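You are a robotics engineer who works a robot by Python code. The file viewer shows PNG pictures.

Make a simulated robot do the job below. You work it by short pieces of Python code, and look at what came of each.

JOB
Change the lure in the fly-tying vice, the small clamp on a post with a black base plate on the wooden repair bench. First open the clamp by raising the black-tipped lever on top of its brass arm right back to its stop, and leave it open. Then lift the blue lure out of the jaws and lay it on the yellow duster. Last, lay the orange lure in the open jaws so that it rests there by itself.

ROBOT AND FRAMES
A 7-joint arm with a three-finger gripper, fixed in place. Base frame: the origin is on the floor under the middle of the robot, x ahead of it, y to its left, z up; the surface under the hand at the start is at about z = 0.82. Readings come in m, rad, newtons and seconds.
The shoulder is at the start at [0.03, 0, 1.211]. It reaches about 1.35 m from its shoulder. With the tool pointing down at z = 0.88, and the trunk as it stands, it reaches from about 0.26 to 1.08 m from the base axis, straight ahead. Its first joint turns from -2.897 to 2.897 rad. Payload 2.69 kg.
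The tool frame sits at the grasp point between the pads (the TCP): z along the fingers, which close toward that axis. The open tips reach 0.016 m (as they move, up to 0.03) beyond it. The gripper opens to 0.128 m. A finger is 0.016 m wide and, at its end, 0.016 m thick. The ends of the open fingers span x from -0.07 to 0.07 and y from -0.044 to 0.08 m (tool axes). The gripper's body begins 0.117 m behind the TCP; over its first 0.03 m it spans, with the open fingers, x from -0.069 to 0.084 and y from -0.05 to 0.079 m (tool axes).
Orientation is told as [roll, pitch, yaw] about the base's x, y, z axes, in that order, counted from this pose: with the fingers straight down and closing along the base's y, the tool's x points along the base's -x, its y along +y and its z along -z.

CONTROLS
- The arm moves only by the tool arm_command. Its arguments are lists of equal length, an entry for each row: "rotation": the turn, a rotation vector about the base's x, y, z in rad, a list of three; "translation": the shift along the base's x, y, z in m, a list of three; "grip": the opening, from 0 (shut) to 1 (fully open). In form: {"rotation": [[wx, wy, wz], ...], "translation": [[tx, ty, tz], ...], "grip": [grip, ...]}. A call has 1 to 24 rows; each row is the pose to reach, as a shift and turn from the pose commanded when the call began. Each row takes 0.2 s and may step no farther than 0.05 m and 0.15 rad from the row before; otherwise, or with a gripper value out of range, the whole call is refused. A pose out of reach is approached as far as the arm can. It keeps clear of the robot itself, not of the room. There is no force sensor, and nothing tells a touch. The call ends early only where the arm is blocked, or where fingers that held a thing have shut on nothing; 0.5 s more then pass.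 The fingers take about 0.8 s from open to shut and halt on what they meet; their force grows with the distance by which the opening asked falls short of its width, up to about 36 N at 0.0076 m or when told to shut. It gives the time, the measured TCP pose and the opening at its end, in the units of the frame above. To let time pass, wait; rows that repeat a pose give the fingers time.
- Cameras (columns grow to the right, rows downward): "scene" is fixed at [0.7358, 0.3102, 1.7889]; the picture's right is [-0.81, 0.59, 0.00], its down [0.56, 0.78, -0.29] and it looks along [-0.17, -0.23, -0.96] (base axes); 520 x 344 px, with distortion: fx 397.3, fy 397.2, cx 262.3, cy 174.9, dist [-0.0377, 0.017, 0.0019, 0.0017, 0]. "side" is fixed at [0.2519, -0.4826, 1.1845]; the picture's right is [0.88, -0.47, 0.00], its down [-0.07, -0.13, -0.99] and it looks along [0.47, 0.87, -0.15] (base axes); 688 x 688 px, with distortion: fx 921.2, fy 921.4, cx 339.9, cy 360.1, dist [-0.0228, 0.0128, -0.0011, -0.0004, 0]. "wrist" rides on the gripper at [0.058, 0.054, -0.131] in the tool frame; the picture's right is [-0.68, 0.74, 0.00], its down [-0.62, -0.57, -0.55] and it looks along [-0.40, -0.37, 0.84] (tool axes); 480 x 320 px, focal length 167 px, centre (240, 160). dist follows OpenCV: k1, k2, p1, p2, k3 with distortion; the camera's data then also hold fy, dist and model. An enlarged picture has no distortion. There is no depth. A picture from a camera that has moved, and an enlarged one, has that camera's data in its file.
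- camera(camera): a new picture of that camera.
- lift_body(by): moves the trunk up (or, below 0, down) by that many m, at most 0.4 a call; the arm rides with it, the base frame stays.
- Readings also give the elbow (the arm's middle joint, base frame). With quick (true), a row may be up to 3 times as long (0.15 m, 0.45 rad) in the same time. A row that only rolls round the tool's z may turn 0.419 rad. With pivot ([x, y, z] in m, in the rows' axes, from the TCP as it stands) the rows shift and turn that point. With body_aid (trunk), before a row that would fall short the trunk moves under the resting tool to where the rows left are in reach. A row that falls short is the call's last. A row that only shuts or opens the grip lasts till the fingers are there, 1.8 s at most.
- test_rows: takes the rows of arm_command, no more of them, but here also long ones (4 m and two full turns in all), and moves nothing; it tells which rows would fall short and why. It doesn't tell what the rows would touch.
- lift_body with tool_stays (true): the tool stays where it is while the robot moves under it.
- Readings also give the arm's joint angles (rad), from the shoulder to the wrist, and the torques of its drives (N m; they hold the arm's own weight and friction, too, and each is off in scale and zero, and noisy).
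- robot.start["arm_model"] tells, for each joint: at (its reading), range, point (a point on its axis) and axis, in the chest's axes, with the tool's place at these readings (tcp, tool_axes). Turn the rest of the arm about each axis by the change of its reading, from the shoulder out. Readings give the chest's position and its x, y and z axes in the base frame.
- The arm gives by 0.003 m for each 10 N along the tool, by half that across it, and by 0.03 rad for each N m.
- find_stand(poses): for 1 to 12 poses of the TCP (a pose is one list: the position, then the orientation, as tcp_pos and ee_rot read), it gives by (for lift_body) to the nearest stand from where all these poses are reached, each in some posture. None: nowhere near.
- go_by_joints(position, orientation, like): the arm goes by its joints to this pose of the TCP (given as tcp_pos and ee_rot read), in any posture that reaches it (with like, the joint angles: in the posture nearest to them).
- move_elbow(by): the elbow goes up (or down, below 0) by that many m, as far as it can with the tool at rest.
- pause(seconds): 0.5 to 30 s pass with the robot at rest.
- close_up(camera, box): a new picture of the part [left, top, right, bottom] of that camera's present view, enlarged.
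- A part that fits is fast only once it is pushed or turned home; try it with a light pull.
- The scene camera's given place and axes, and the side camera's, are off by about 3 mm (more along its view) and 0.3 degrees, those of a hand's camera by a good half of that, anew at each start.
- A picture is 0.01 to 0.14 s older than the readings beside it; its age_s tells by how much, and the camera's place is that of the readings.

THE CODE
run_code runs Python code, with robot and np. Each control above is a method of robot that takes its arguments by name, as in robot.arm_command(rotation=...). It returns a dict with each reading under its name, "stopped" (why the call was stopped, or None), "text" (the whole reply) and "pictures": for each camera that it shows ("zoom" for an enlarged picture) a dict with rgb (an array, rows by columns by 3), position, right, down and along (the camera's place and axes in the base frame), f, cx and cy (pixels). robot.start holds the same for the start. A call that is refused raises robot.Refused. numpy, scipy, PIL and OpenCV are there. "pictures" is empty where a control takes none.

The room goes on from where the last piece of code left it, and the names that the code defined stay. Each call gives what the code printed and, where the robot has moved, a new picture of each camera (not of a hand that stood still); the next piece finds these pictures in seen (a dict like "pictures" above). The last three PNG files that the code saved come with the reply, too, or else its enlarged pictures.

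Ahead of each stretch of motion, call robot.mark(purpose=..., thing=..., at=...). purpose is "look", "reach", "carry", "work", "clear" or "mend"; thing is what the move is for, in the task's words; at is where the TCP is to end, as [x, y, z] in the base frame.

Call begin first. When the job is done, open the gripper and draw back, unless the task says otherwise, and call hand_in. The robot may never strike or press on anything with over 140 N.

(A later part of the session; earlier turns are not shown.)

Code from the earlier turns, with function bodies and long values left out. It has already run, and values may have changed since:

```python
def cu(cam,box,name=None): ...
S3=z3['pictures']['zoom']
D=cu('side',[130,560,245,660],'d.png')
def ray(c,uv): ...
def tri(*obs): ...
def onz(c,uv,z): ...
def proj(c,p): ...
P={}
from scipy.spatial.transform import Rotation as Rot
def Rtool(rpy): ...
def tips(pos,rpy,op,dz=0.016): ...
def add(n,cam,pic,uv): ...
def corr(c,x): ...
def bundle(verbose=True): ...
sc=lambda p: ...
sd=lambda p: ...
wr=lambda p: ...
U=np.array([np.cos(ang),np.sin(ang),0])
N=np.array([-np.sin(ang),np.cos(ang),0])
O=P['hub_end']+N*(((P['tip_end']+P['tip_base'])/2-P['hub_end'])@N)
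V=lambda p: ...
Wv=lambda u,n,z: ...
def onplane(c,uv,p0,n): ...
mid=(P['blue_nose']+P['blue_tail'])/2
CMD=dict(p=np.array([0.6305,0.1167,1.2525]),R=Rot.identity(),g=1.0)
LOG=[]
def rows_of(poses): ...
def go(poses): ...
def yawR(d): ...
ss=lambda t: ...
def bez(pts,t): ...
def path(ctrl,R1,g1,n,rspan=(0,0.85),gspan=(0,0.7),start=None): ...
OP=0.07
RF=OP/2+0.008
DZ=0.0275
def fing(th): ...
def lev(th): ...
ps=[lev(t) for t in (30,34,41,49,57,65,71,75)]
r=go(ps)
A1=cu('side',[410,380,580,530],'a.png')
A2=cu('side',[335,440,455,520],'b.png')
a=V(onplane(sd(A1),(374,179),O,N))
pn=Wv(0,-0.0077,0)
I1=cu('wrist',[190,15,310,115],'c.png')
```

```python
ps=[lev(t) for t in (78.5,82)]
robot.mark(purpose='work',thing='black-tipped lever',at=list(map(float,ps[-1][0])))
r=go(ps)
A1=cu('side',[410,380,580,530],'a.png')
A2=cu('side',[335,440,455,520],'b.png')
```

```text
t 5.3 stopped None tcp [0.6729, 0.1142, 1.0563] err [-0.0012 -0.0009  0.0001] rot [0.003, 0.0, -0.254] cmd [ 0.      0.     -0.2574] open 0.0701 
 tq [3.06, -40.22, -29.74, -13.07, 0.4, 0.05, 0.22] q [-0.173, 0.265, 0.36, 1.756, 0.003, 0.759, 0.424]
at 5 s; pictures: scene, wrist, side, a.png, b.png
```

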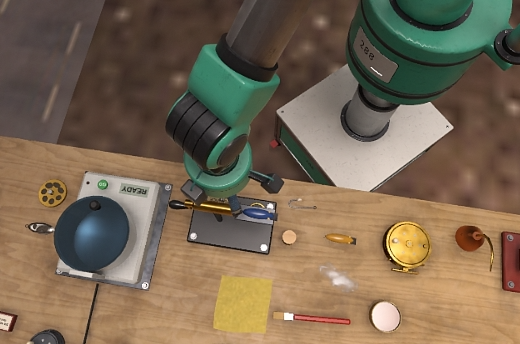

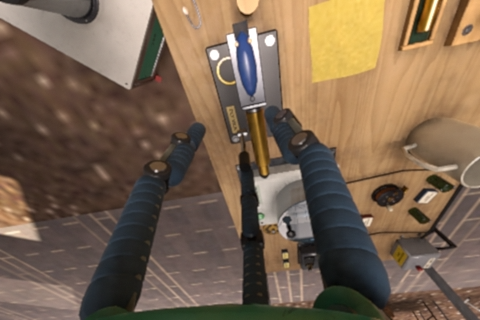

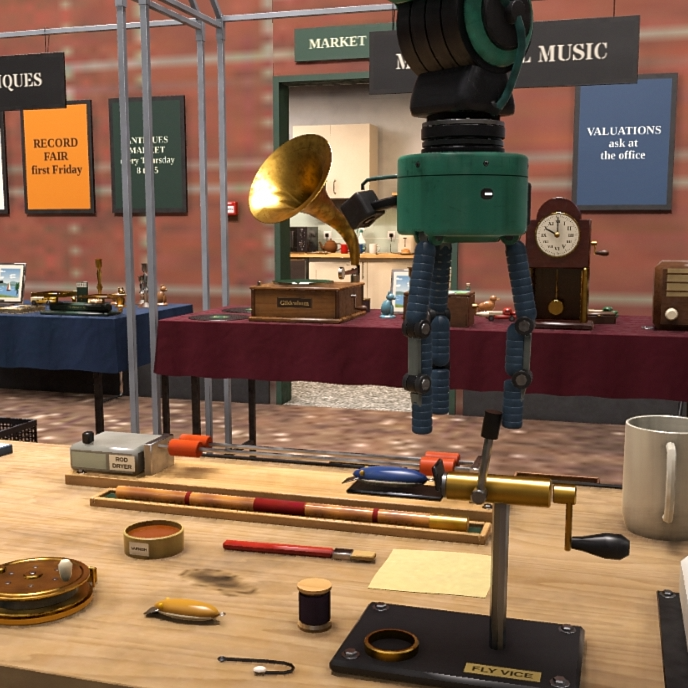

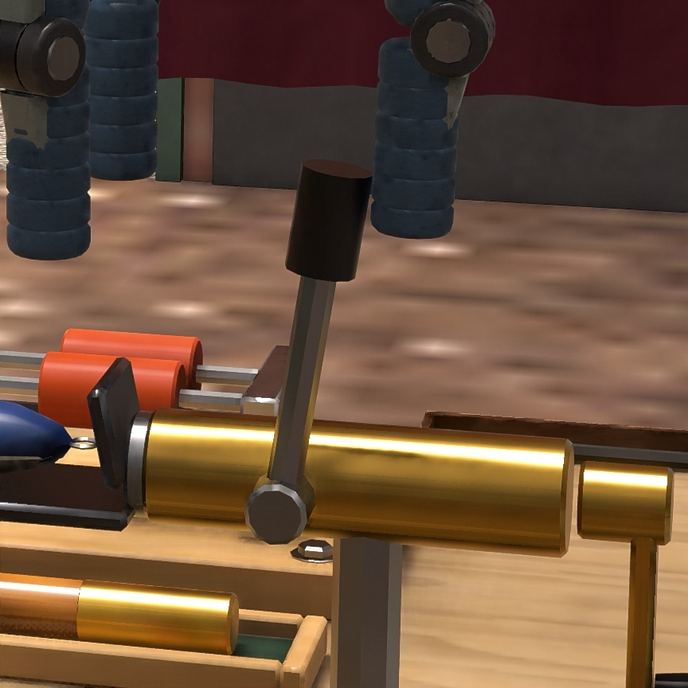

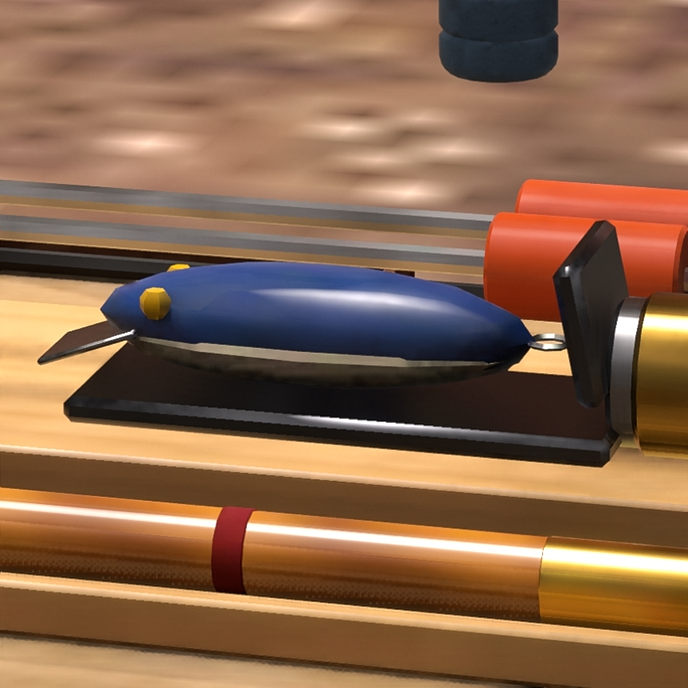

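```python
def levang(pic,uv):
    a=V(onplane(sd(pic),uv,O,N));return a,np.degrees(np.arctan2(a[2],-a[0]))
print(levang(A1,(337,169)))
ps=[lev(t) for t in (86,90)]
robot.mark(purpose='work',thing='black-tipped lever',at=list(map(float,ps[-1][0])))
r=go(ps)
A1=cu('side',[410,380,580,530],'a.png')
I1=cu('wrist',[195,115,300,185],'c.png')
```

```text
(array([-0.0102,  0.    ,  0.0692]), np.float64(81.64991331461897))
t 6.1 stopped None tcp [0.6667, 0.1203, 1.0563] err [-0.0005 -0.0016 -0.0015] rot [0.004, -0.003, -0.253] cmd [ 0.      0.     -0.2574] open 0.0704 
 tq [3.16, -39.2, -28.51, -12.79, 0.54, -0.08, 0.16] q [-0.185, 0.255, 0.361, 1.768, 0.003, 0.754, 0.436]
at 6 s; pictures: scene, wrist, side, a.png, c.png
```

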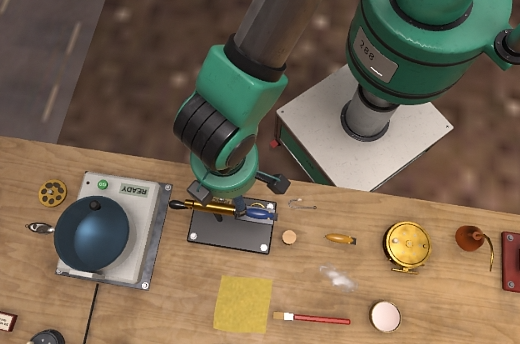

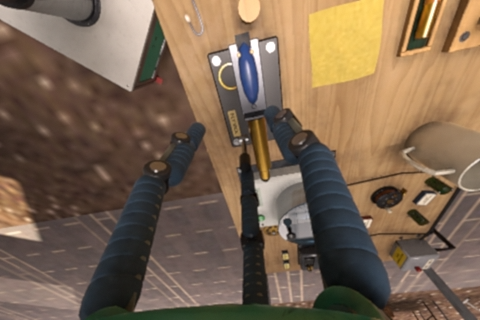

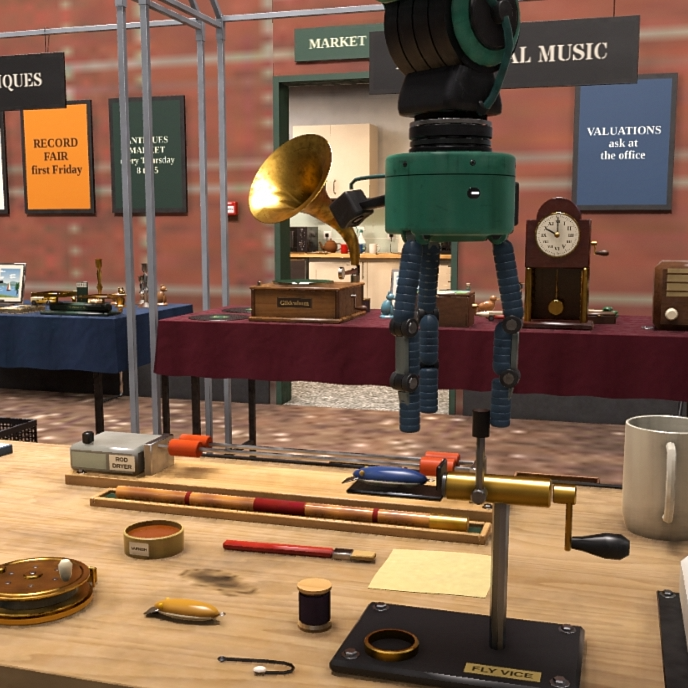

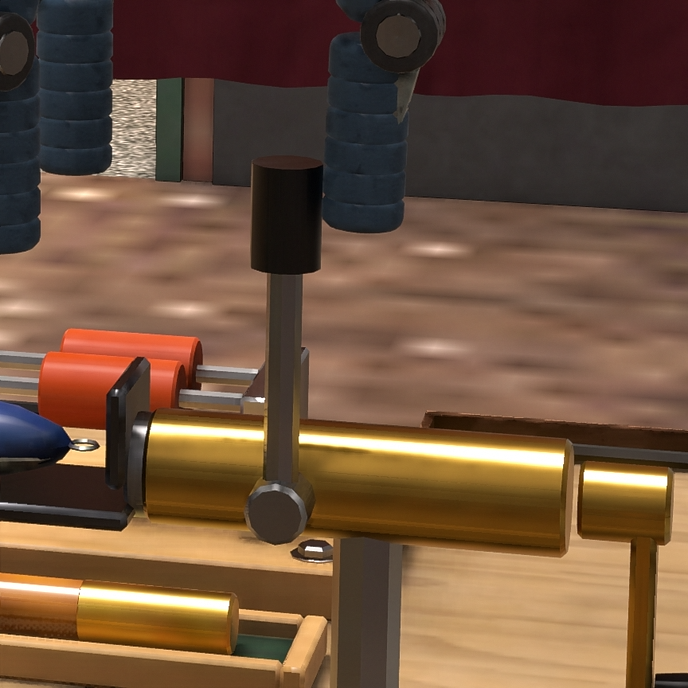

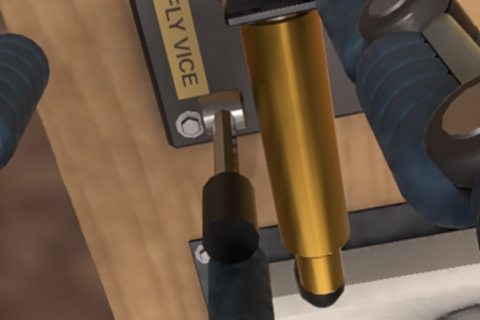

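```python
print(levang(A1,(287,163)))
ps=[lev(t) for t in (93,96)]
robot.mark(purpose='work',thing='black-tipped lever',at=list(map(float,ps[-1][0])))
r=go(ps)
A1=cu('side',[410,380,580,530],'a.png')
I1=cu('wrist',[195,115,300,185],'c.png')
```

```text
(array([-0.0003,  0.    ,  0.0698]), np.float64(89.74726803784807))
t 6.7 stopped None tcp [0.6661, 0.1218, 1.0555] err [ 0.0033 -0.0045 -0.0027] rot [-0.002, -0.009, -0.257] cmd [ 0.      0.     -0.2574] open 0.0727 
 tq [-7.87, -41.06, -28.83, -8.98, 3.84, 2.33, 0.12] q [-0.194, 0.25, 0.365, 1.773, -0.01, 0.747, 0.459]
at 7 s; pictures: scene, wrist, side, a.png, c.png
```

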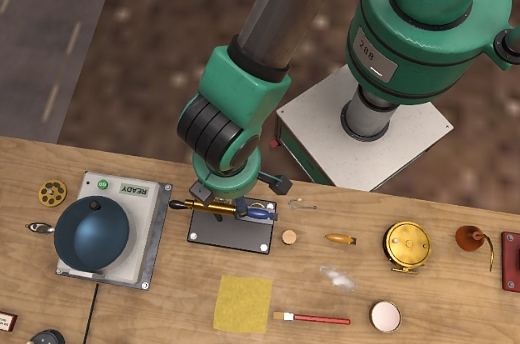

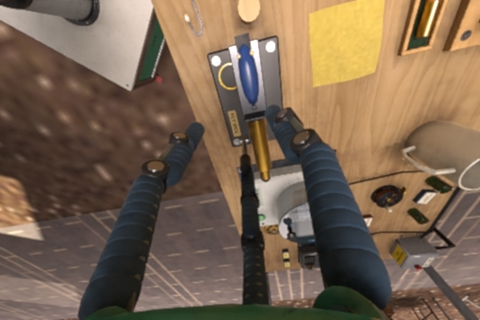

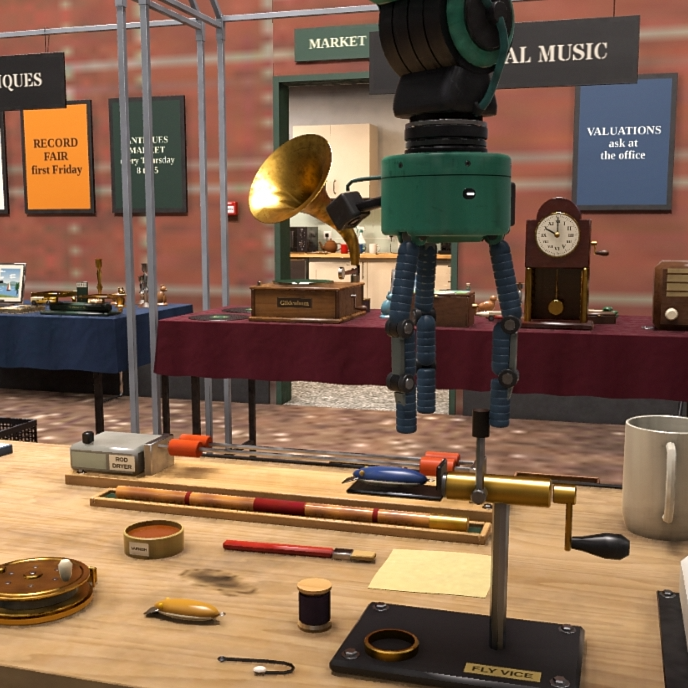

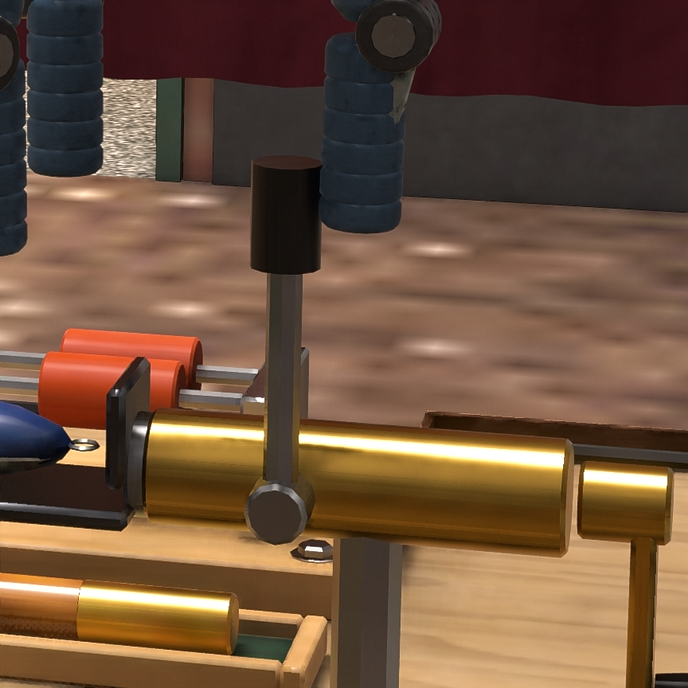

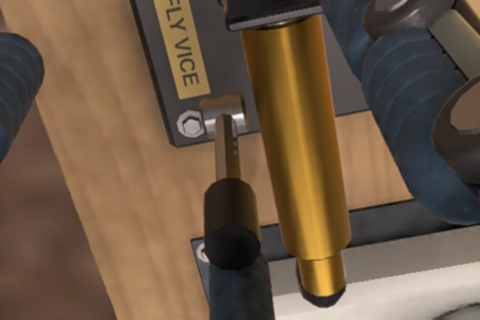

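```python
A2=cu('side',[335,440,455,520],'a.png')
C1=cu('scene',[225,190,285,230],'b.png')
I1=cu('wrist',[190,25,310,125],'c.png')
```

```text
at 7 s; pictures: a.png, b.png, c.png
```

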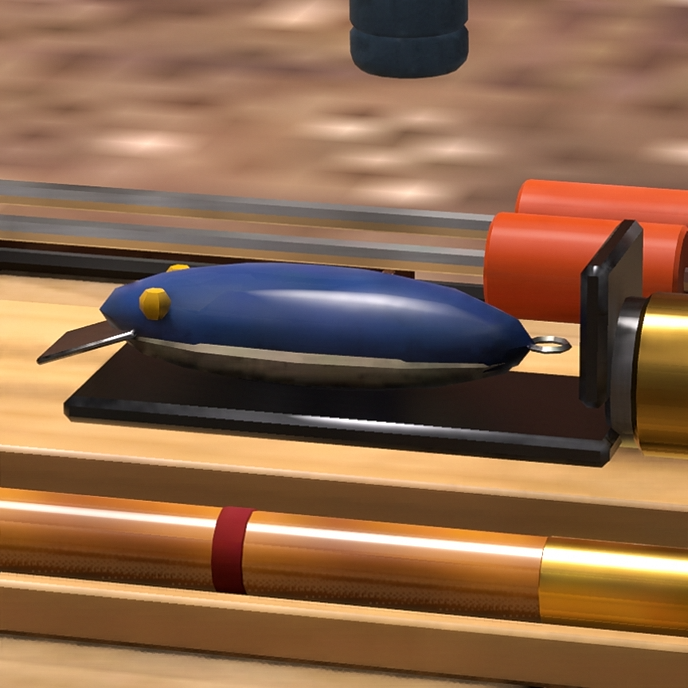

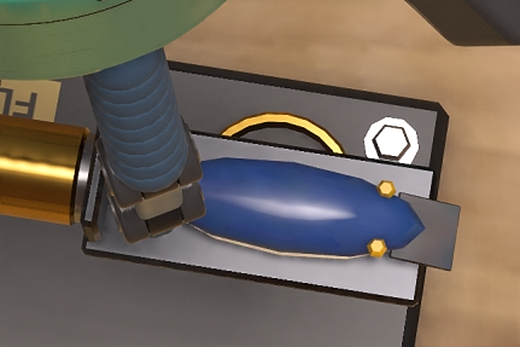

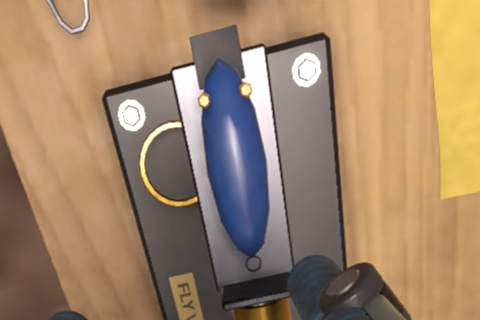

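```python
for n,o in dict(
 ring=((sd(A2),(550,345)),(wr(I1),(253,263))),
 tail=((sd(A2),(531,346)),(wr(I1),(253,257))),
 eye_near=((sd(A2),(153,304)),(sc(C1),(386,188)),(wr(I1),(204,100))),
 eye_far=((sd(A2),(179,278)),(sc(C1),(377,247)),(wr(I1),(245,89))),
 nose=((sd(A2),(99,309)),(sc(C1),(424,228)),(wr(I1),(219,57))),
 jaw_nf=((sd(A2),(68,402)),(sc(C1),(434,171)),(wr(I1),(172,68))),
 jaw_ff=((sc(C1),(417,302)),(wr(I1),(264,45))),
).items():
    p,e=tri(*o);print(n,p,V(p),e)
for uv in ((320,265),(320,386)): print(V(onplane(sd(A2),uv,mid,N)))
for uv in ((340,278),(340,404)): print('orange',onplane(sd(D),uv,P['or_nose'],N))
print(V(onplane(sd(A2),(340,418),Wv(0,-0.0075,0),N)),V(onplane(sd(A2),(340,443),Wv(0,-0.0065,0),N)))
```

```text
ring [0.6717 0.1484 0.9727] [ 0.044  -0.022   0.0028] [0.0003, 0.0003]
tail [0.6701 0.1505 0.9723] [ 0.0466 -0.0223  0.0025] [0.0001, 0.0001]
eye_near [0.6254 0.1846 0.9762] [ 0.1024 -0.0151  0.0064] [0.0001, 0.0002, 0.0001]
eye_far [0.6354 0.1947 0.9765] [ 0.1024 -0.0293  0.0066] [0.0001, 0.0004, 0.0004]
nose [0.6232 0.1973 0.9727] [ 0.1129 -0.0225  0.0028] [0.0002, 0.0003, 0.0002]
jaw_nf [0.6115 0.186  0.9627] [ 0.1132 -0.0063 -0.0071] [0.0001, 0.0003, 0.0004]
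jaw_ff [0.6341 0.2089 0.9611] [ 0.1134 -0.0385 -0.0087] [0.0002, 0.0002]
[ 0.0788 -0.0226  0.0122]
[ 0.0787 -0.0226 -0.0064]
orange [0.5084 0.3118 0.8386]
orange [0.508  0.3123 0.8175]
[ 0.072  -0.0075 -0.0064] [ 0.0717 -0.0065 -0.0099]
at 7 s; pictures: none, as the robot has not moved
```

```python
bias=np.mean([np.array(l[1]['tcp_pos'])-l[0]['p'] for l in LOG[:4]],axis=0);print(bias)
CMD['p']=CMD['p']+bias
def dzf(op): return 0.030-(0.1-np.sqrt(0.01-(op/2-0.013)**2))
def clearance(poses,lure=True):
    seq=[(CMD['p'],CMD['R'],CMD['g'])]+list(poses);out=[]
    boxes=dict(jaw=([.032,-.038,-.004],[.037,-.0075,.020]),plate=([.032,-.0395,-.010],[.114,-.006,-.0062]),arm=([-.057,-.0345,-.012],[.032,-.0105,.012]))
    if lure: boxes['lure']=([.043,-.0335,-.006],[.122,-.0113,.012])
    for a,b in zip(seq,seq[1:]):
        m={}
        for t in np.linspace(0.2,1,5):
            p=a[0]*(1-t)+b[0]*t;R=Rot.from_rotvec((b[1]*a[1].inv()).as_rotvec()*t)*a[1];op=0.128*(a[2]*(1-t)+b[2]*t)
            for f in tips(p,R.as_euler('xyz'),op,dzf(op)):
                v=V(f)
                def dd(h,w): return np.hypot(max(h,0),max(w,0)) if max(h,w)>0 else max(h,w)
                m['lever']=min(m.get('lever',1),dd(np.hypot(v[0],v[1])-0.015,v[2]-0.07))
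                for k,(lo,hi) in boxes.items():
                    h=np.linalg.norm(np.maximum(np.maximum(np.array(lo[:2])-v[:2],v[:2]-np.array(hi[:2])),0))-0.008
                    m[k]=min(m.get(k,1),dd(h,v[2]-hi[2]))
        out.append({k:round(float(x)*1000,1) for k,x in m.items()})
    return out
YG=yawR(15.25)
c0=V(CMD['p']);print(c0)
up=Wv(c0[0]-0.010,-0.006,c0[2]+0.022)
ps1=[(Wv(c0[0]-0.006,c0[1],c0[2]),CMD['R'],CMD['g']),(Wv(c0[0]-0.011,c0[1],c0[2]+0.004),CMD['R'],CMD['g']),(Wv(c0[0]-0.012,-0.002,c0[2]+0.014),CMD['R'],CMD['g']),(up,CMD['R'],CMD['g'])]
gb=Wv(0.081,-0.0284,-0.0062+0.0028+0.030)
ps2=path([Wv(0.05,-0.0284,0.115),Wv(0.084,-0.0284,0.115),Wv(0.081,-0.0284,0.08),gb],YG,OP/0.128,10,rspan=(0,0.65),start=ps1[-1])
cl=clearance(ps1+ps2)
for x in cl: print(x)
assert min(min(x.values()) for x in cl[2:])>2
robot.mark(purpose='clear',thing='black-tipped lever',at=list(map(float,up)))
r=go(ps1)
robot.mark(purpose='reach',thing='blue lure',at=list(map(float,gb)))
r=go(ps2)
A2=cu('side',[335,430,455,520],'a.png')
A1=cu('side',[410,380,580,530],'b.png')
I1=cu('wrist',[165,90,315,190],'c.png')
```

```text
[-0.0006 -0.0012 -0.0009]
[0.0344 0.0013 0.0875]
{'lever': -5.2, 'jaw': 40.3, 'plate': 66.2, 'arm': 48.1, 'lure': 48.0}
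{'lever': 0.6, 'jaw': 40.9, 'plate': 67.0, 'arm': 48.9, 'lure': 48.8}
{'lever': 4.8, 'jaw': 46.0, 'plate': 72.2, 'arm': 54.1, 'lure': 54.0}
{'lever': 7.7, 'jaw': 55.6, 'plate': 81.8, 'arm': 63.6, 'lure': 63.6}
{'lever': 12.8, 'jaw': 62.2, 'plate': 88.3, 'arm': 70.1, 'lure': 70.1}
{'lever': 13.2, 'jaw': 63.4, 'plate': 89.0, 'arm': 70.8, 'lure': 70.9}
{'lever': 15.4, 'jaw': 66.3, 'plate': 90.0, 'arm': 71.8, 'lure': 72.2}
{'lever': 22.9, 'jaw': 58.9, 'plate': 85.1, 'arm': 66.9, 'lure': 67.9}
{'lever': 34.9, 'jaw': 43.8, 'plate': 70.0, 'arm': 52.1, 'lure': 52.2}
{'lever': 45.7, 'jaw': 25.4, 'plate': 51.2, 'arm': 34.6, 'lure': 34.0}
{'lever': 50.4, 'jaw': 9.2, 'plate': 33.6, 'arm': 19.0, 'lure': 17.4}
{'lever': 51.3, 'jaw': 5.7, 'plate': 19.0, 'arm': 11.4, 'lure': 8.4}
{'lever': 51.4, 'jaw': 5.7, 'plate': 9.2, 'arm': 11.4, 'lure': 8.4}
{'lever': 51.4, 'jaw': 5.7, 'plate': 5.8, 'arm': 11.4, 'lure': 8.4}
t 7.9 stopped None tcp [0.6745, 0.1246, 1.0783] err [ 0.0001  0.0013 -0.001 ] rot [-0.002, -0.001, -0.255] cmd [ 0.      0.     -0.2574] open 0.0704 
 tq [2.07, -38.34, -29.69, -14.2, 0.4, -0.39, 0.36] q [-0.19, 0.25, 0.344, 1.749, 0.002, 0.799, 0.445]
t 10.4 stopped None tcp [0.6498, 0.178, 0.9976] err [-0.0001 -0.001   0.0012] rot [0.0, -0.002, 0.264] cmd [0.     0.     0.2662] open 0.0704 
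 tq [2.46, -41.07, -30.37, -11.42, 0.51, -0.32, 0.13] q [-0.279, 0.304, 0.415, 1.763, 0.0, 0.66, 0.014]
at 10 s; pictures: scene, wrist, side, a.png, b.png, c.png
```

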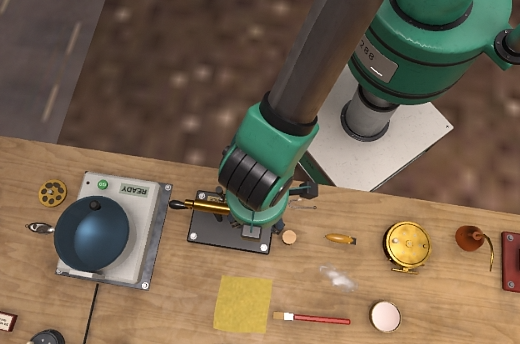

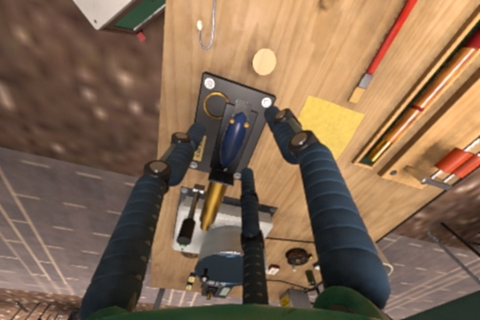

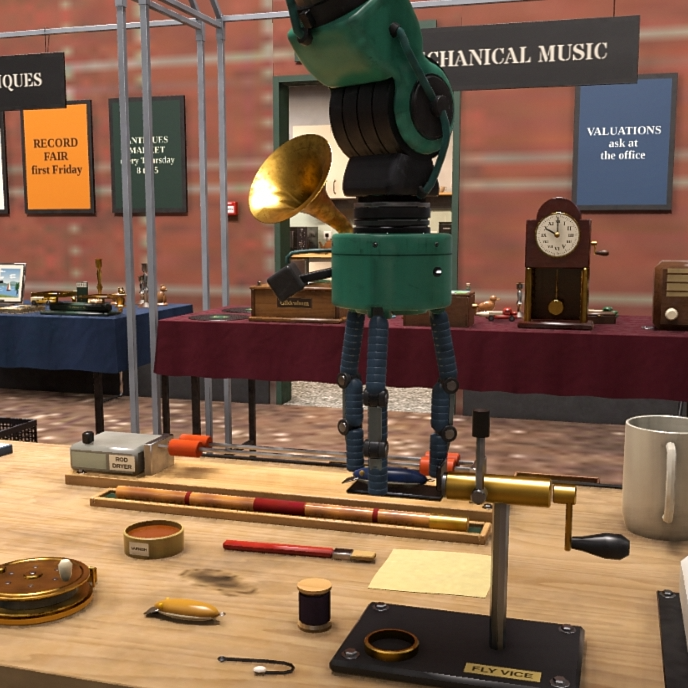

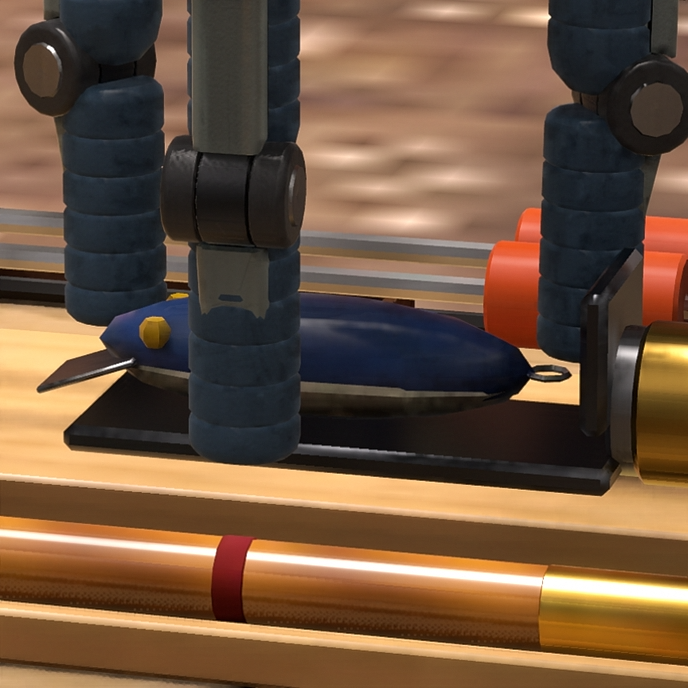

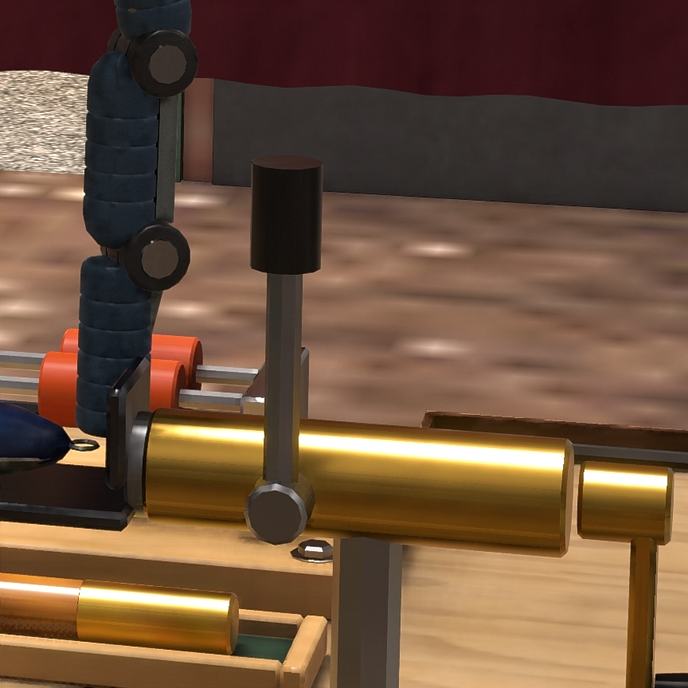

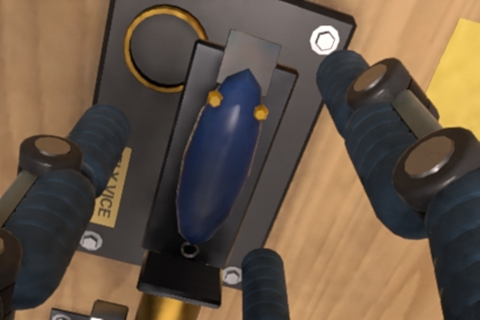

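```python
T=tips(r['tcp_pos'],r['ee_rot'],r['opening'],dzf(r['opening']))
for t in T: print(V(t),proj(sd(A2),t),proj(wr(I1),t))
print(V(onplane(sd(A2),(245,453),T[2],N)),V(onplane(sd(A2),(116,315),T[0],N)))
for n,uv,z in (('eye n',(215,98),.9763),('eye f',(261,112),.9763),('ring',(190,249),.9726),('nose',(249,68),.9726)):
    p=onz(wr(I1),uv,z);print(n,V(p),V(p)-V(np.array(r['tcp_pos'])))
```

```text
[ 0.1177 -0.0493  0.0003] [117.1734 307.4426] [337.0802  77.3992]
[ 0.0429 -0.0492  0.0003] [589.8722 343.5999] [258.1907 264.9899]
[0.0805 0.0156 0.0002] [244.6908 441.4939] [102.8409 127.7657]
[ 0.0804  0.0156 -0.0015] [ 0.118  -0.0493 -0.001 ]
eye n [ 0.1028 -0.0154  0.0065] [ 0.0224  0.0122 -0.0213]
eye f [ 0.1027 -0.0298  0.0065] [ 0.0223 -0.0023 -0.0213]
ring [ 0.0443 -0.0226  0.0028] [-0.0361  0.005  -0.025 ]
nose [ 0.1132 -0.0227  0.0028] [ 0.0328  0.0049 -0.025 ]
at 10 s; pictures: none, as the robot has not moved
```

```python
robot.mark(purpose='reach',thing='blue lure',at=list(map(float,gb)))
GC=0.026/0.128
r=go([(gb,YG,GC)])
A2=cu('side',[335,430,455,520],'a.png')
I1=cu('wrist',[165,90,315,190],'c.png')
```

```text
t 11.5 stopped None tcp [0.65, 0.1783, 0.9972] err [ 0.0001 -0.0007  0.0008] rot [0.0, -0.002, 0.264] cmd [0.     0.     0.2662] open 0.0296 
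 tq [1.56, -40.82, -30.34, -12.69, 0.47, -0.44, 0.24] q [-0.281, 0.304, 0.415, 1.763, 0.0, 0.66, 0.014]
at 12 s; pictures: scene, wrist, side, a.png, c.png
```

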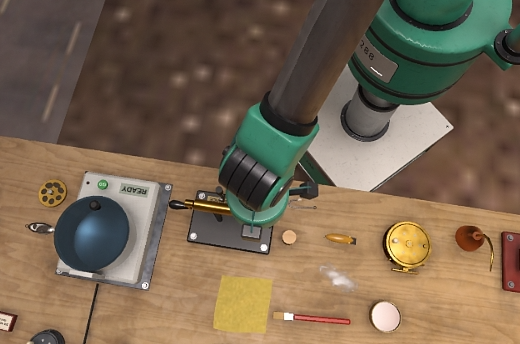

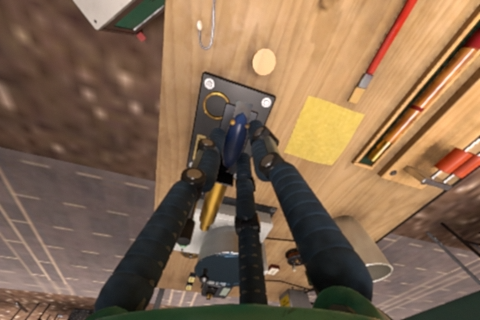

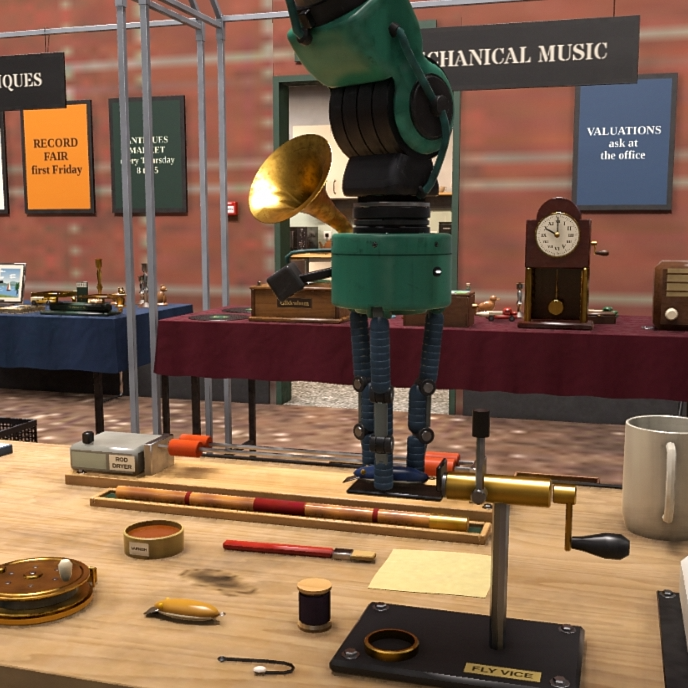

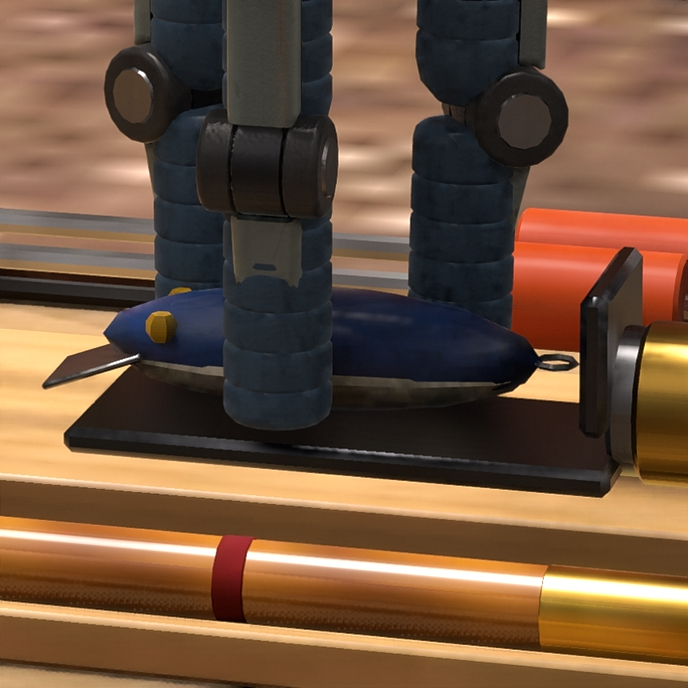

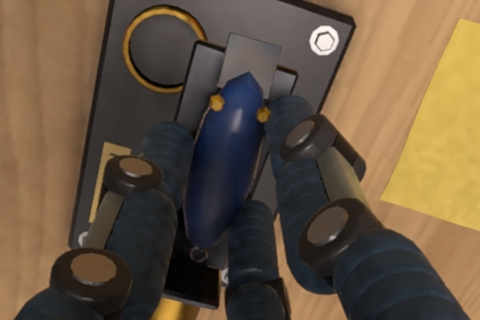

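```python
print('mug foot',onz(sd(seen['side']),(660,540),0.82))
dc=np.array([0.7805,0.2987,0])
pd=dc-0.0052*N;pd[2]=0.8535
p0=CMD['p']
ps=path([p0+[0,0,0.07]+0.004*U,p0+[0,0,0.07]-0.04*N,np.r_[pd[:2],1.03],np.r_[pd[:2],0.93],pd],YG,GC,15)
for p,_,_ in ps: print(V(p))
print(robot.test_rows(**rows_of(ps))['text'])
robot.mark(purpose='carry',thing='blue lure',at=list(map(float,pd)))
r=go(ps)
A2=cu('side',[375,510,495,610],'a.png')
I1=cu('wrist',[165,90,315,190],'c.png')
```

```text
mug foot [1.0674 0.256  0.82  ]
[ 0.0812 -0.0285  0.0309]
[ 0.0818 -0.0296  0.043 ]
[ 0.0823 -0.0359  0.0605]
[ 0.0818 -0.0553  0.074 ]
[ 0.0803 -0.0835  0.0743]
[ 0.0785 -0.1133  0.0649]
[ 0.0768 -0.142   0.0483]
[ 0.0752 -0.1672  0.0258]
[ 0.074  -0.1868 -0.0009]
[ 0.0732 -0.1998 -0.0295]
[ 0.0728 -0.2068 -0.0571]
[ 0.0726 -0.2096 -0.0811]
[ 0.0726 -0.2104 -0.0999]
[ 0.0726 -0.2105 -0.112 ]
[ 0.0726 -0.2105 -0.1163]
every row is in reach
t 15.0 stopped None tcp [0.786, 0.3019, 0.8541] err [ 0.0018 -0.0005  0.0006] rot [0.0, -0.002, 0.264] cmd [0.     0.     0.2662] open 0.0296 
 tq [1.29, -54.85, -35.1, -13.32, 0.27, -0.39, 0.15] q [-0.382, 0.737, 0.375, 1.333, 0.0, 0.693, 0.115]
at 15 s; pictures: scene, wrist, side, a.png, c.png
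```

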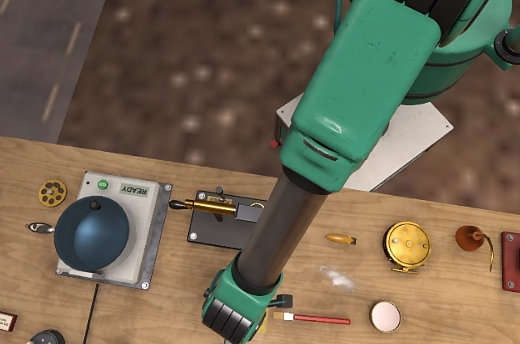

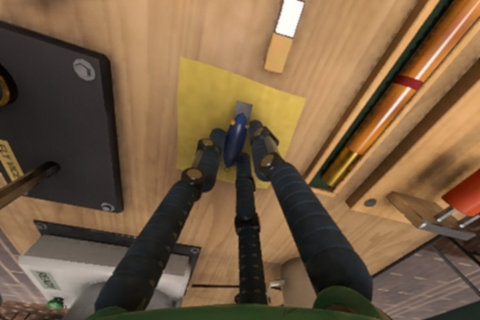

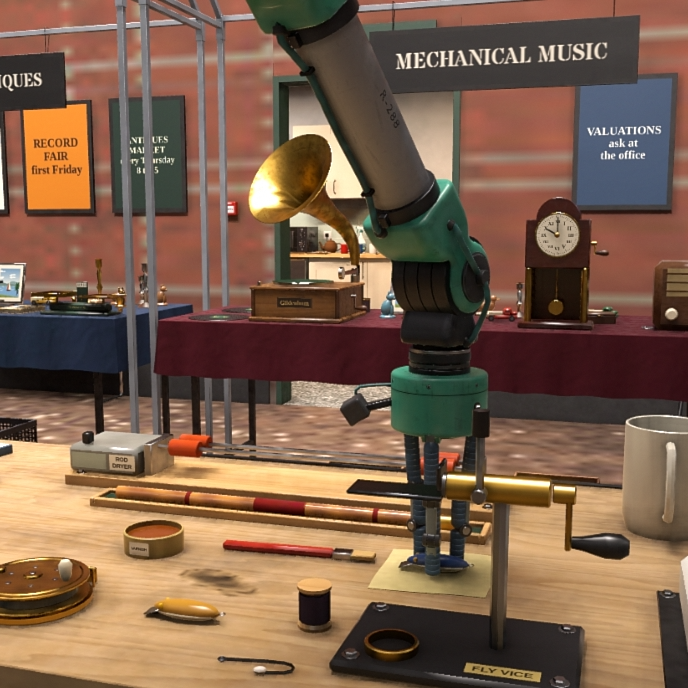

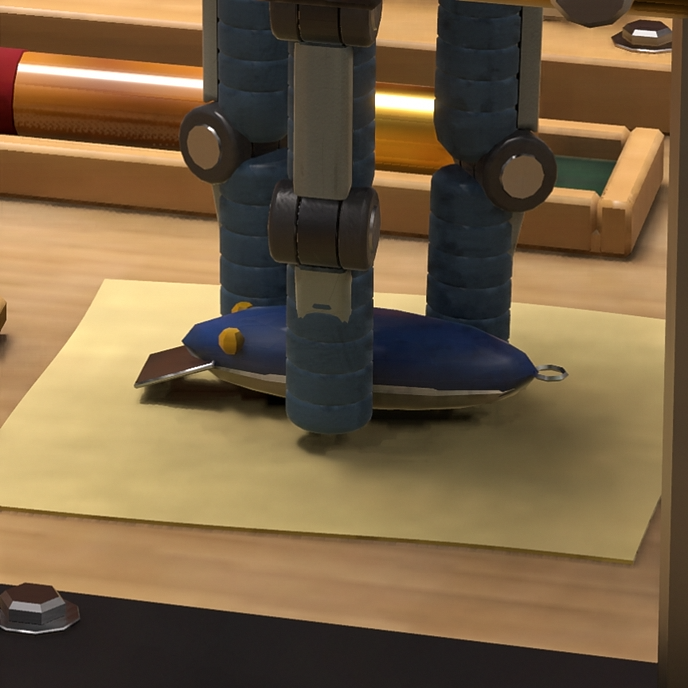

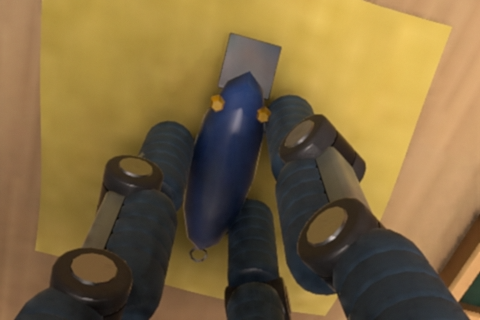

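```python
GO=0.062/0.128
up=pd+[0,0,0.035]
robot.mark(purpose='clear',thing='blue lure',at=list(map(float,up)))
r=go([(pd,YG,GO),(pd+[0,0,0.006],YG,GO),(pd+[0,0,0.019],YG,GO),(up,YG,GO)])
oc=(P['or_nose']+P['or_tail'])/2
g_o=oc+0.0005*U-0.0055*N;g_o[2]=0.8524
ps=path([up+[0,0,0.06],(up+g_o)/2*[1,1,0]+[0,0,0.96]+0.03*(U-N),np.r_[g_o[:2],0.96],np.r_[g_o[:2],0.91],g_o],YG,GO,14)
for p,_,_ in ps: print(V(p))
print(robot.test_rows(**rows_of(ps))['text'])
robot.mark(purpose='reach',thing='orange lure',at=list(map(float,g_o)))
r=go(ps)
A2=cu('side',[375,510,495,610],'a.png')
D1=cu('side',[130,550,250,650],'b.png')
I1=cu('wrist',[165,90,315,190],'c.png')
```

```text
t 16.7 stopped None tcp [0.7857, 0.3023, 0.89] err [ 0.0015 -0.0001  0.0015] rot [0.0, -0.002, 0.264] cmd [0.     0.     0.2662] open 0.0621 
 tq [2.16, -54.93, -34.88, -12.62, 0.31, -0.11, 0.23] q [-0.382, 0.696, 0.365, 1.349, 0.0, 0.73, 0.115]
[ 0.073  -0.2103 -0.0762]
[ 0.0781 -0.2077 -0.063 ]
[ 0.0926 -0.1994 -0.0486]
[ 0.1145 -0.1854 -0.037 ]
[ 0.1405 -0.1666 -0.029 ]
[ 0.1685 -0.1441 -0.0243]
[ 0.1966 -0.119  -0.0233]
[ 0.2233 -0.0925 -0.0265]
[ 0.2469 -0.0666 -0.0354]
[ 0.2648 -0.0446 -0.0522]
[ 0.2737 -0.0323 -0.0759]
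[ 0.2759 -0.029  -0.0978]
[ 0.2761 -0.0286 -0.1123]
[ 0.2761 -0.0286 -0.1174]
every row is in reach
t 19.9 stopped None tcp [0.5118, 0.3172, 0.8525] err [0.0003 0.0006 0.0001] rot [0.0, -0.002, 0.264] cmd [0.     0.     0.2662] open 0.0621 
 tq [2.74, -40.18, -28.08, -8.67, 0.37, -0.19, 0.14] q [-0.581, 0.365, 0.593, 1.812, 0.0, 0.372, 0.316]
at 20 s; pictures: scene, wrist, side, a.png, b.png, c.png
```

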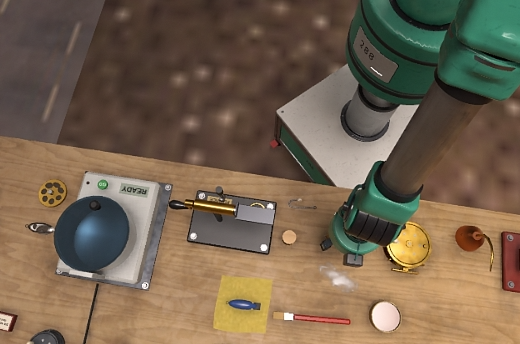

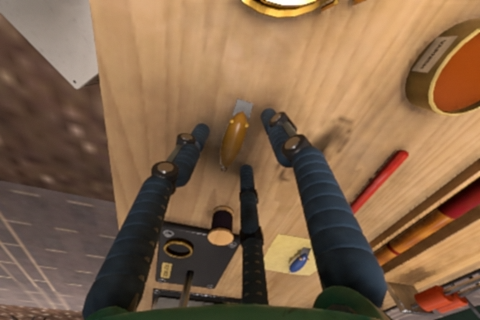

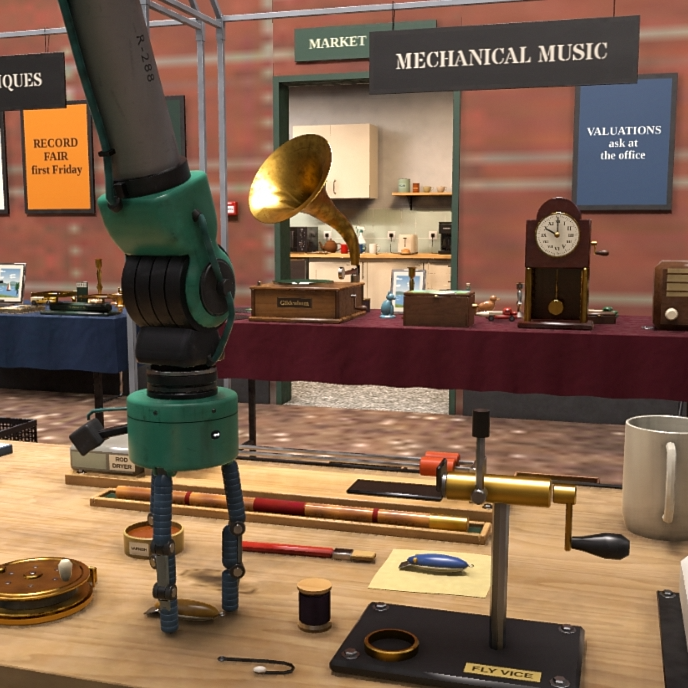

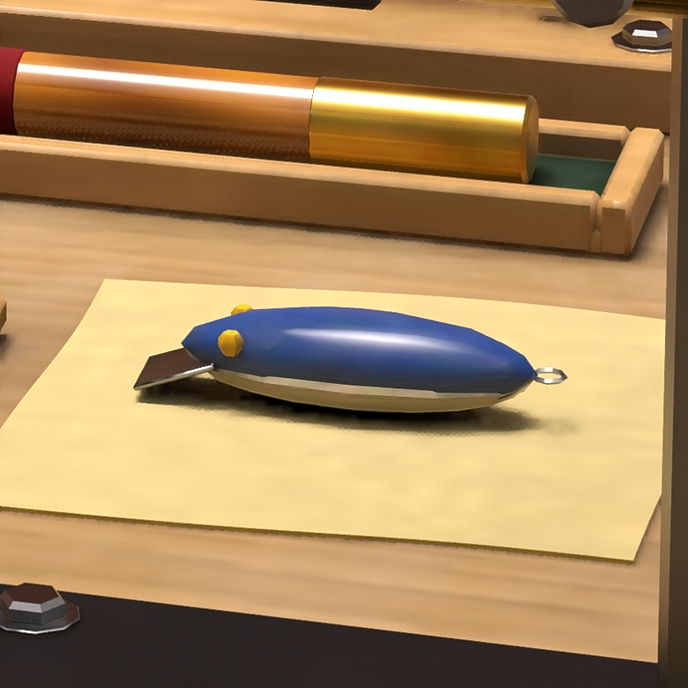

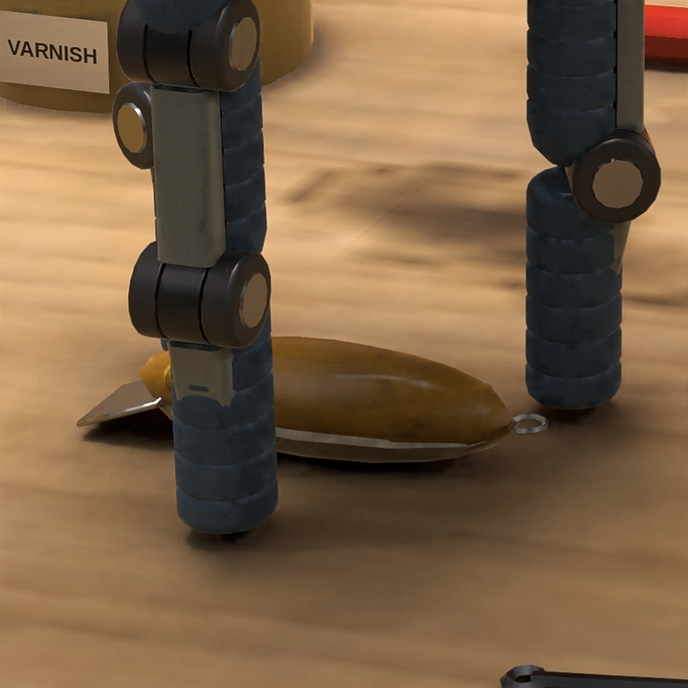

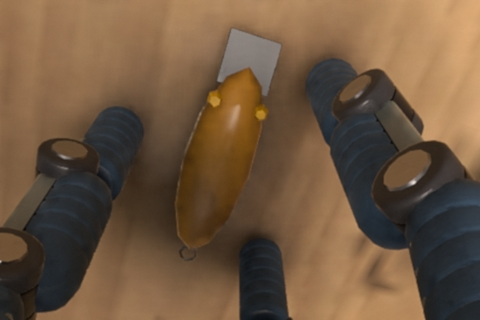

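```python
g_o2=g_o+0.001*N
robot.mark(purpose='reach',thing='orange lure',at=list(map(float,g_o)))
r=go([(g_o,YG,GC)])
D1=cu('side',[130,550,250,650],'b.png')
I1=cu('wrist',[165,90,315,190],'c.png')
C1=cu('scene',[225,190,285,230],'a.png')
```

```text
t 20.6 stopped None tcp [0.5119, 0.3175, 0.8526] err [0.0004 0.0009 0.0002] rot [0.0, -0.002, 0.264] cmd [0.     0.     0.2662] open 0.0299 
 tq [3.0, -40.14, -28.61, -7.22, 0.47, -0.33, 0.25] q [-0.581, 0.365, 0.593, 1.812, -0.002, 0.372, 0.318]
at 21 s; pictures: scene, wrist, side, b.png, c.png, a.png
```

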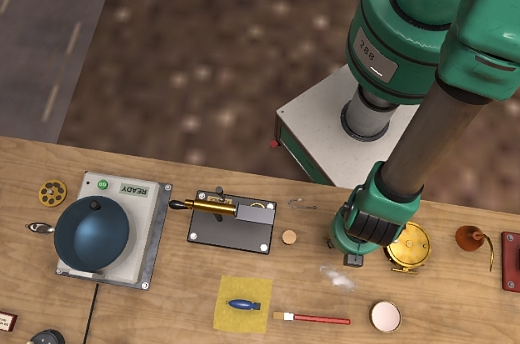

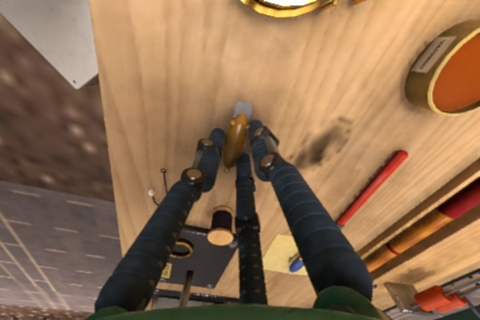

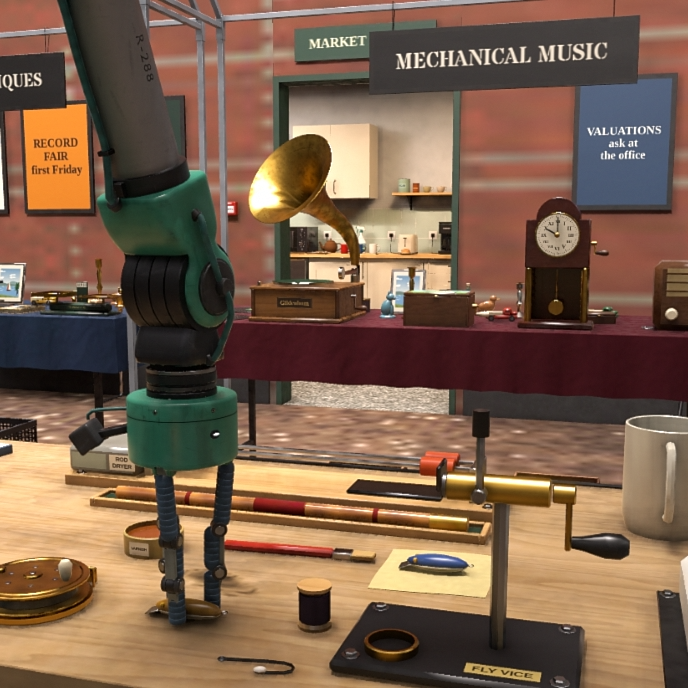

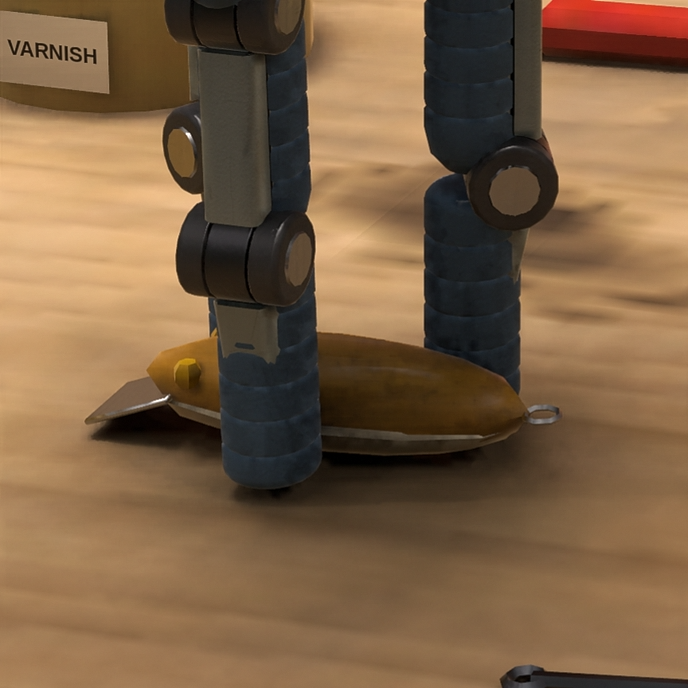

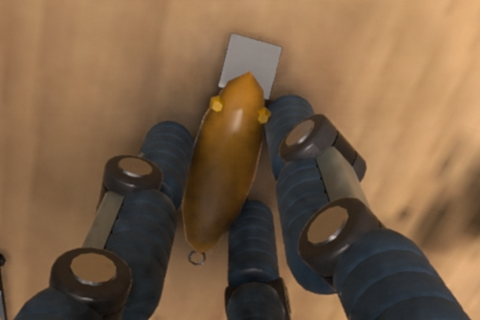

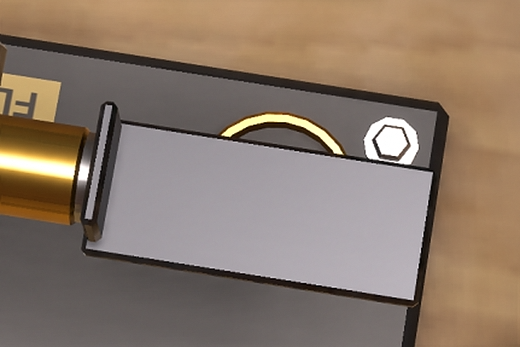

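```python
pj=Wv(0.080,-0.0272,0.0268)
ps=path([g_o+[0,0,0.13],Wv(0.25,-0.028,0.09),Wv(0.10,-0.0272,0.11),Wv(0.083,-0.0272,0.085),pj],YG,GC,16)
for (p,_,_),c in zip(ps,clearance(ps,False)): print(V(p),c)
print(robot.test_rows(**rows_of(ps))['text'])
robot.mark(purpose='carry',thing='orange lure',at=list(map(float,pj)))
r=go(ps)
A2=cu('side',[335,430,455,520],'a.png')
I1=cu('wrist',[165,90,315,190],'c.png')
```

```text
[ 0.2761 -0.0286 -0.1133] {'lever': 245.9, 'jaw': 213.0, 'plate': 135.9, 'arm': 218.0}
[ 0.276  -0.0286 -0.1017] {'lever': 245.7, 'jaw': 212.8, 'plate': 135.8, 'arm': 217.8}
[ 0.2752 -0.0286 -0.0837] {'lever': 245.0, 'jaw': 212.0, 'plate': 135.0, 'arm': 217.1}
[ 0.2731 -0.0286 -0.0604] {'lever': 242.9, 'jaw': 209.9, 'plate': 132.9, 'arm': 214.9}
[ 0.2681 -0.0285 -0.0332] {'lever': 238.0, 'jaw': 205.0, 'plate': 127.9, 'arm': 210.0}
[ 0.2585 -0.0284 -0.0039] {'lever': 228.4, 'jaw': 195.3, 'plate': 118.3, 'arm': 200.4}
[ 0.2424 -0.0282  0.0248] {'lever': 212.5, 'jaw': 179.2, 'plate': 102.2, 'arm': 184.3}
[ 0.2194 -0.028   0.0499] {'lever': 189.8, 'jaw': 156.2, 'plate': 83.3, 'arm': 161.4}
[ 0.191  -0.0278  0.0686] {'lever': 162.0, 'jaw': 129.2, 'plate': 67.8, 'arm': 135.5}
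[ 0.1601 -0.0276  0.0799] {'lever': 131.9, 'jaw': 101.4, 'plate': 59.6, 'arm': 108.8}
[ 0.1294 -0.0274  0.083 ] {'lever': 102.5, 'jaw': 74.0, 'plate': 57.9, 'arm': 82.3}
[ 0.1029 -0.0273  0.0761] {'lever': 77.7, 'jaw': 47.5, 'plate': 52.3, 'arm': 56.3}
[ 0.0868 -0.0272  0.0596] {'lever': 63.3, 'jaw': 25.5, 'plate': 35.8, 'arm': 33.7}
[ 0.0815 -0.0272  0.0424] {'lever': 58.7, 'jaw': 18.3, 'plate': 18.6, 'arm': 23.5}
[ 0.0802 -0.0272  0.0309] {'lever': 57.6, 'jaw': 17.1, 'plate': 7.1, 'arm': 22.2}
[ 0.08   -0.0272  0.0268] {'lever': 57.4, 'jaw': 16.8, 'plate': 3.0, 'arm': 22.0}
every row is in reach
t 24.3 stopped None tcp [0.6504, 0.1787, 0.9965] err [ 0.0006  0.0013 -0.0001] rot [0.0, 0.0, 0.264] cmd [0.     0.     0.2662] open 0.0296 
 tq [2.18, -41.84, -30.24, -11.9, 0.46, -0.31, 0.19] q [-0.281, 0.281, 0.459, 1.737, 0.0, 0.665, 0.016]
at 24 s; pictures: scene, wrist, side, a.png, c.png
```

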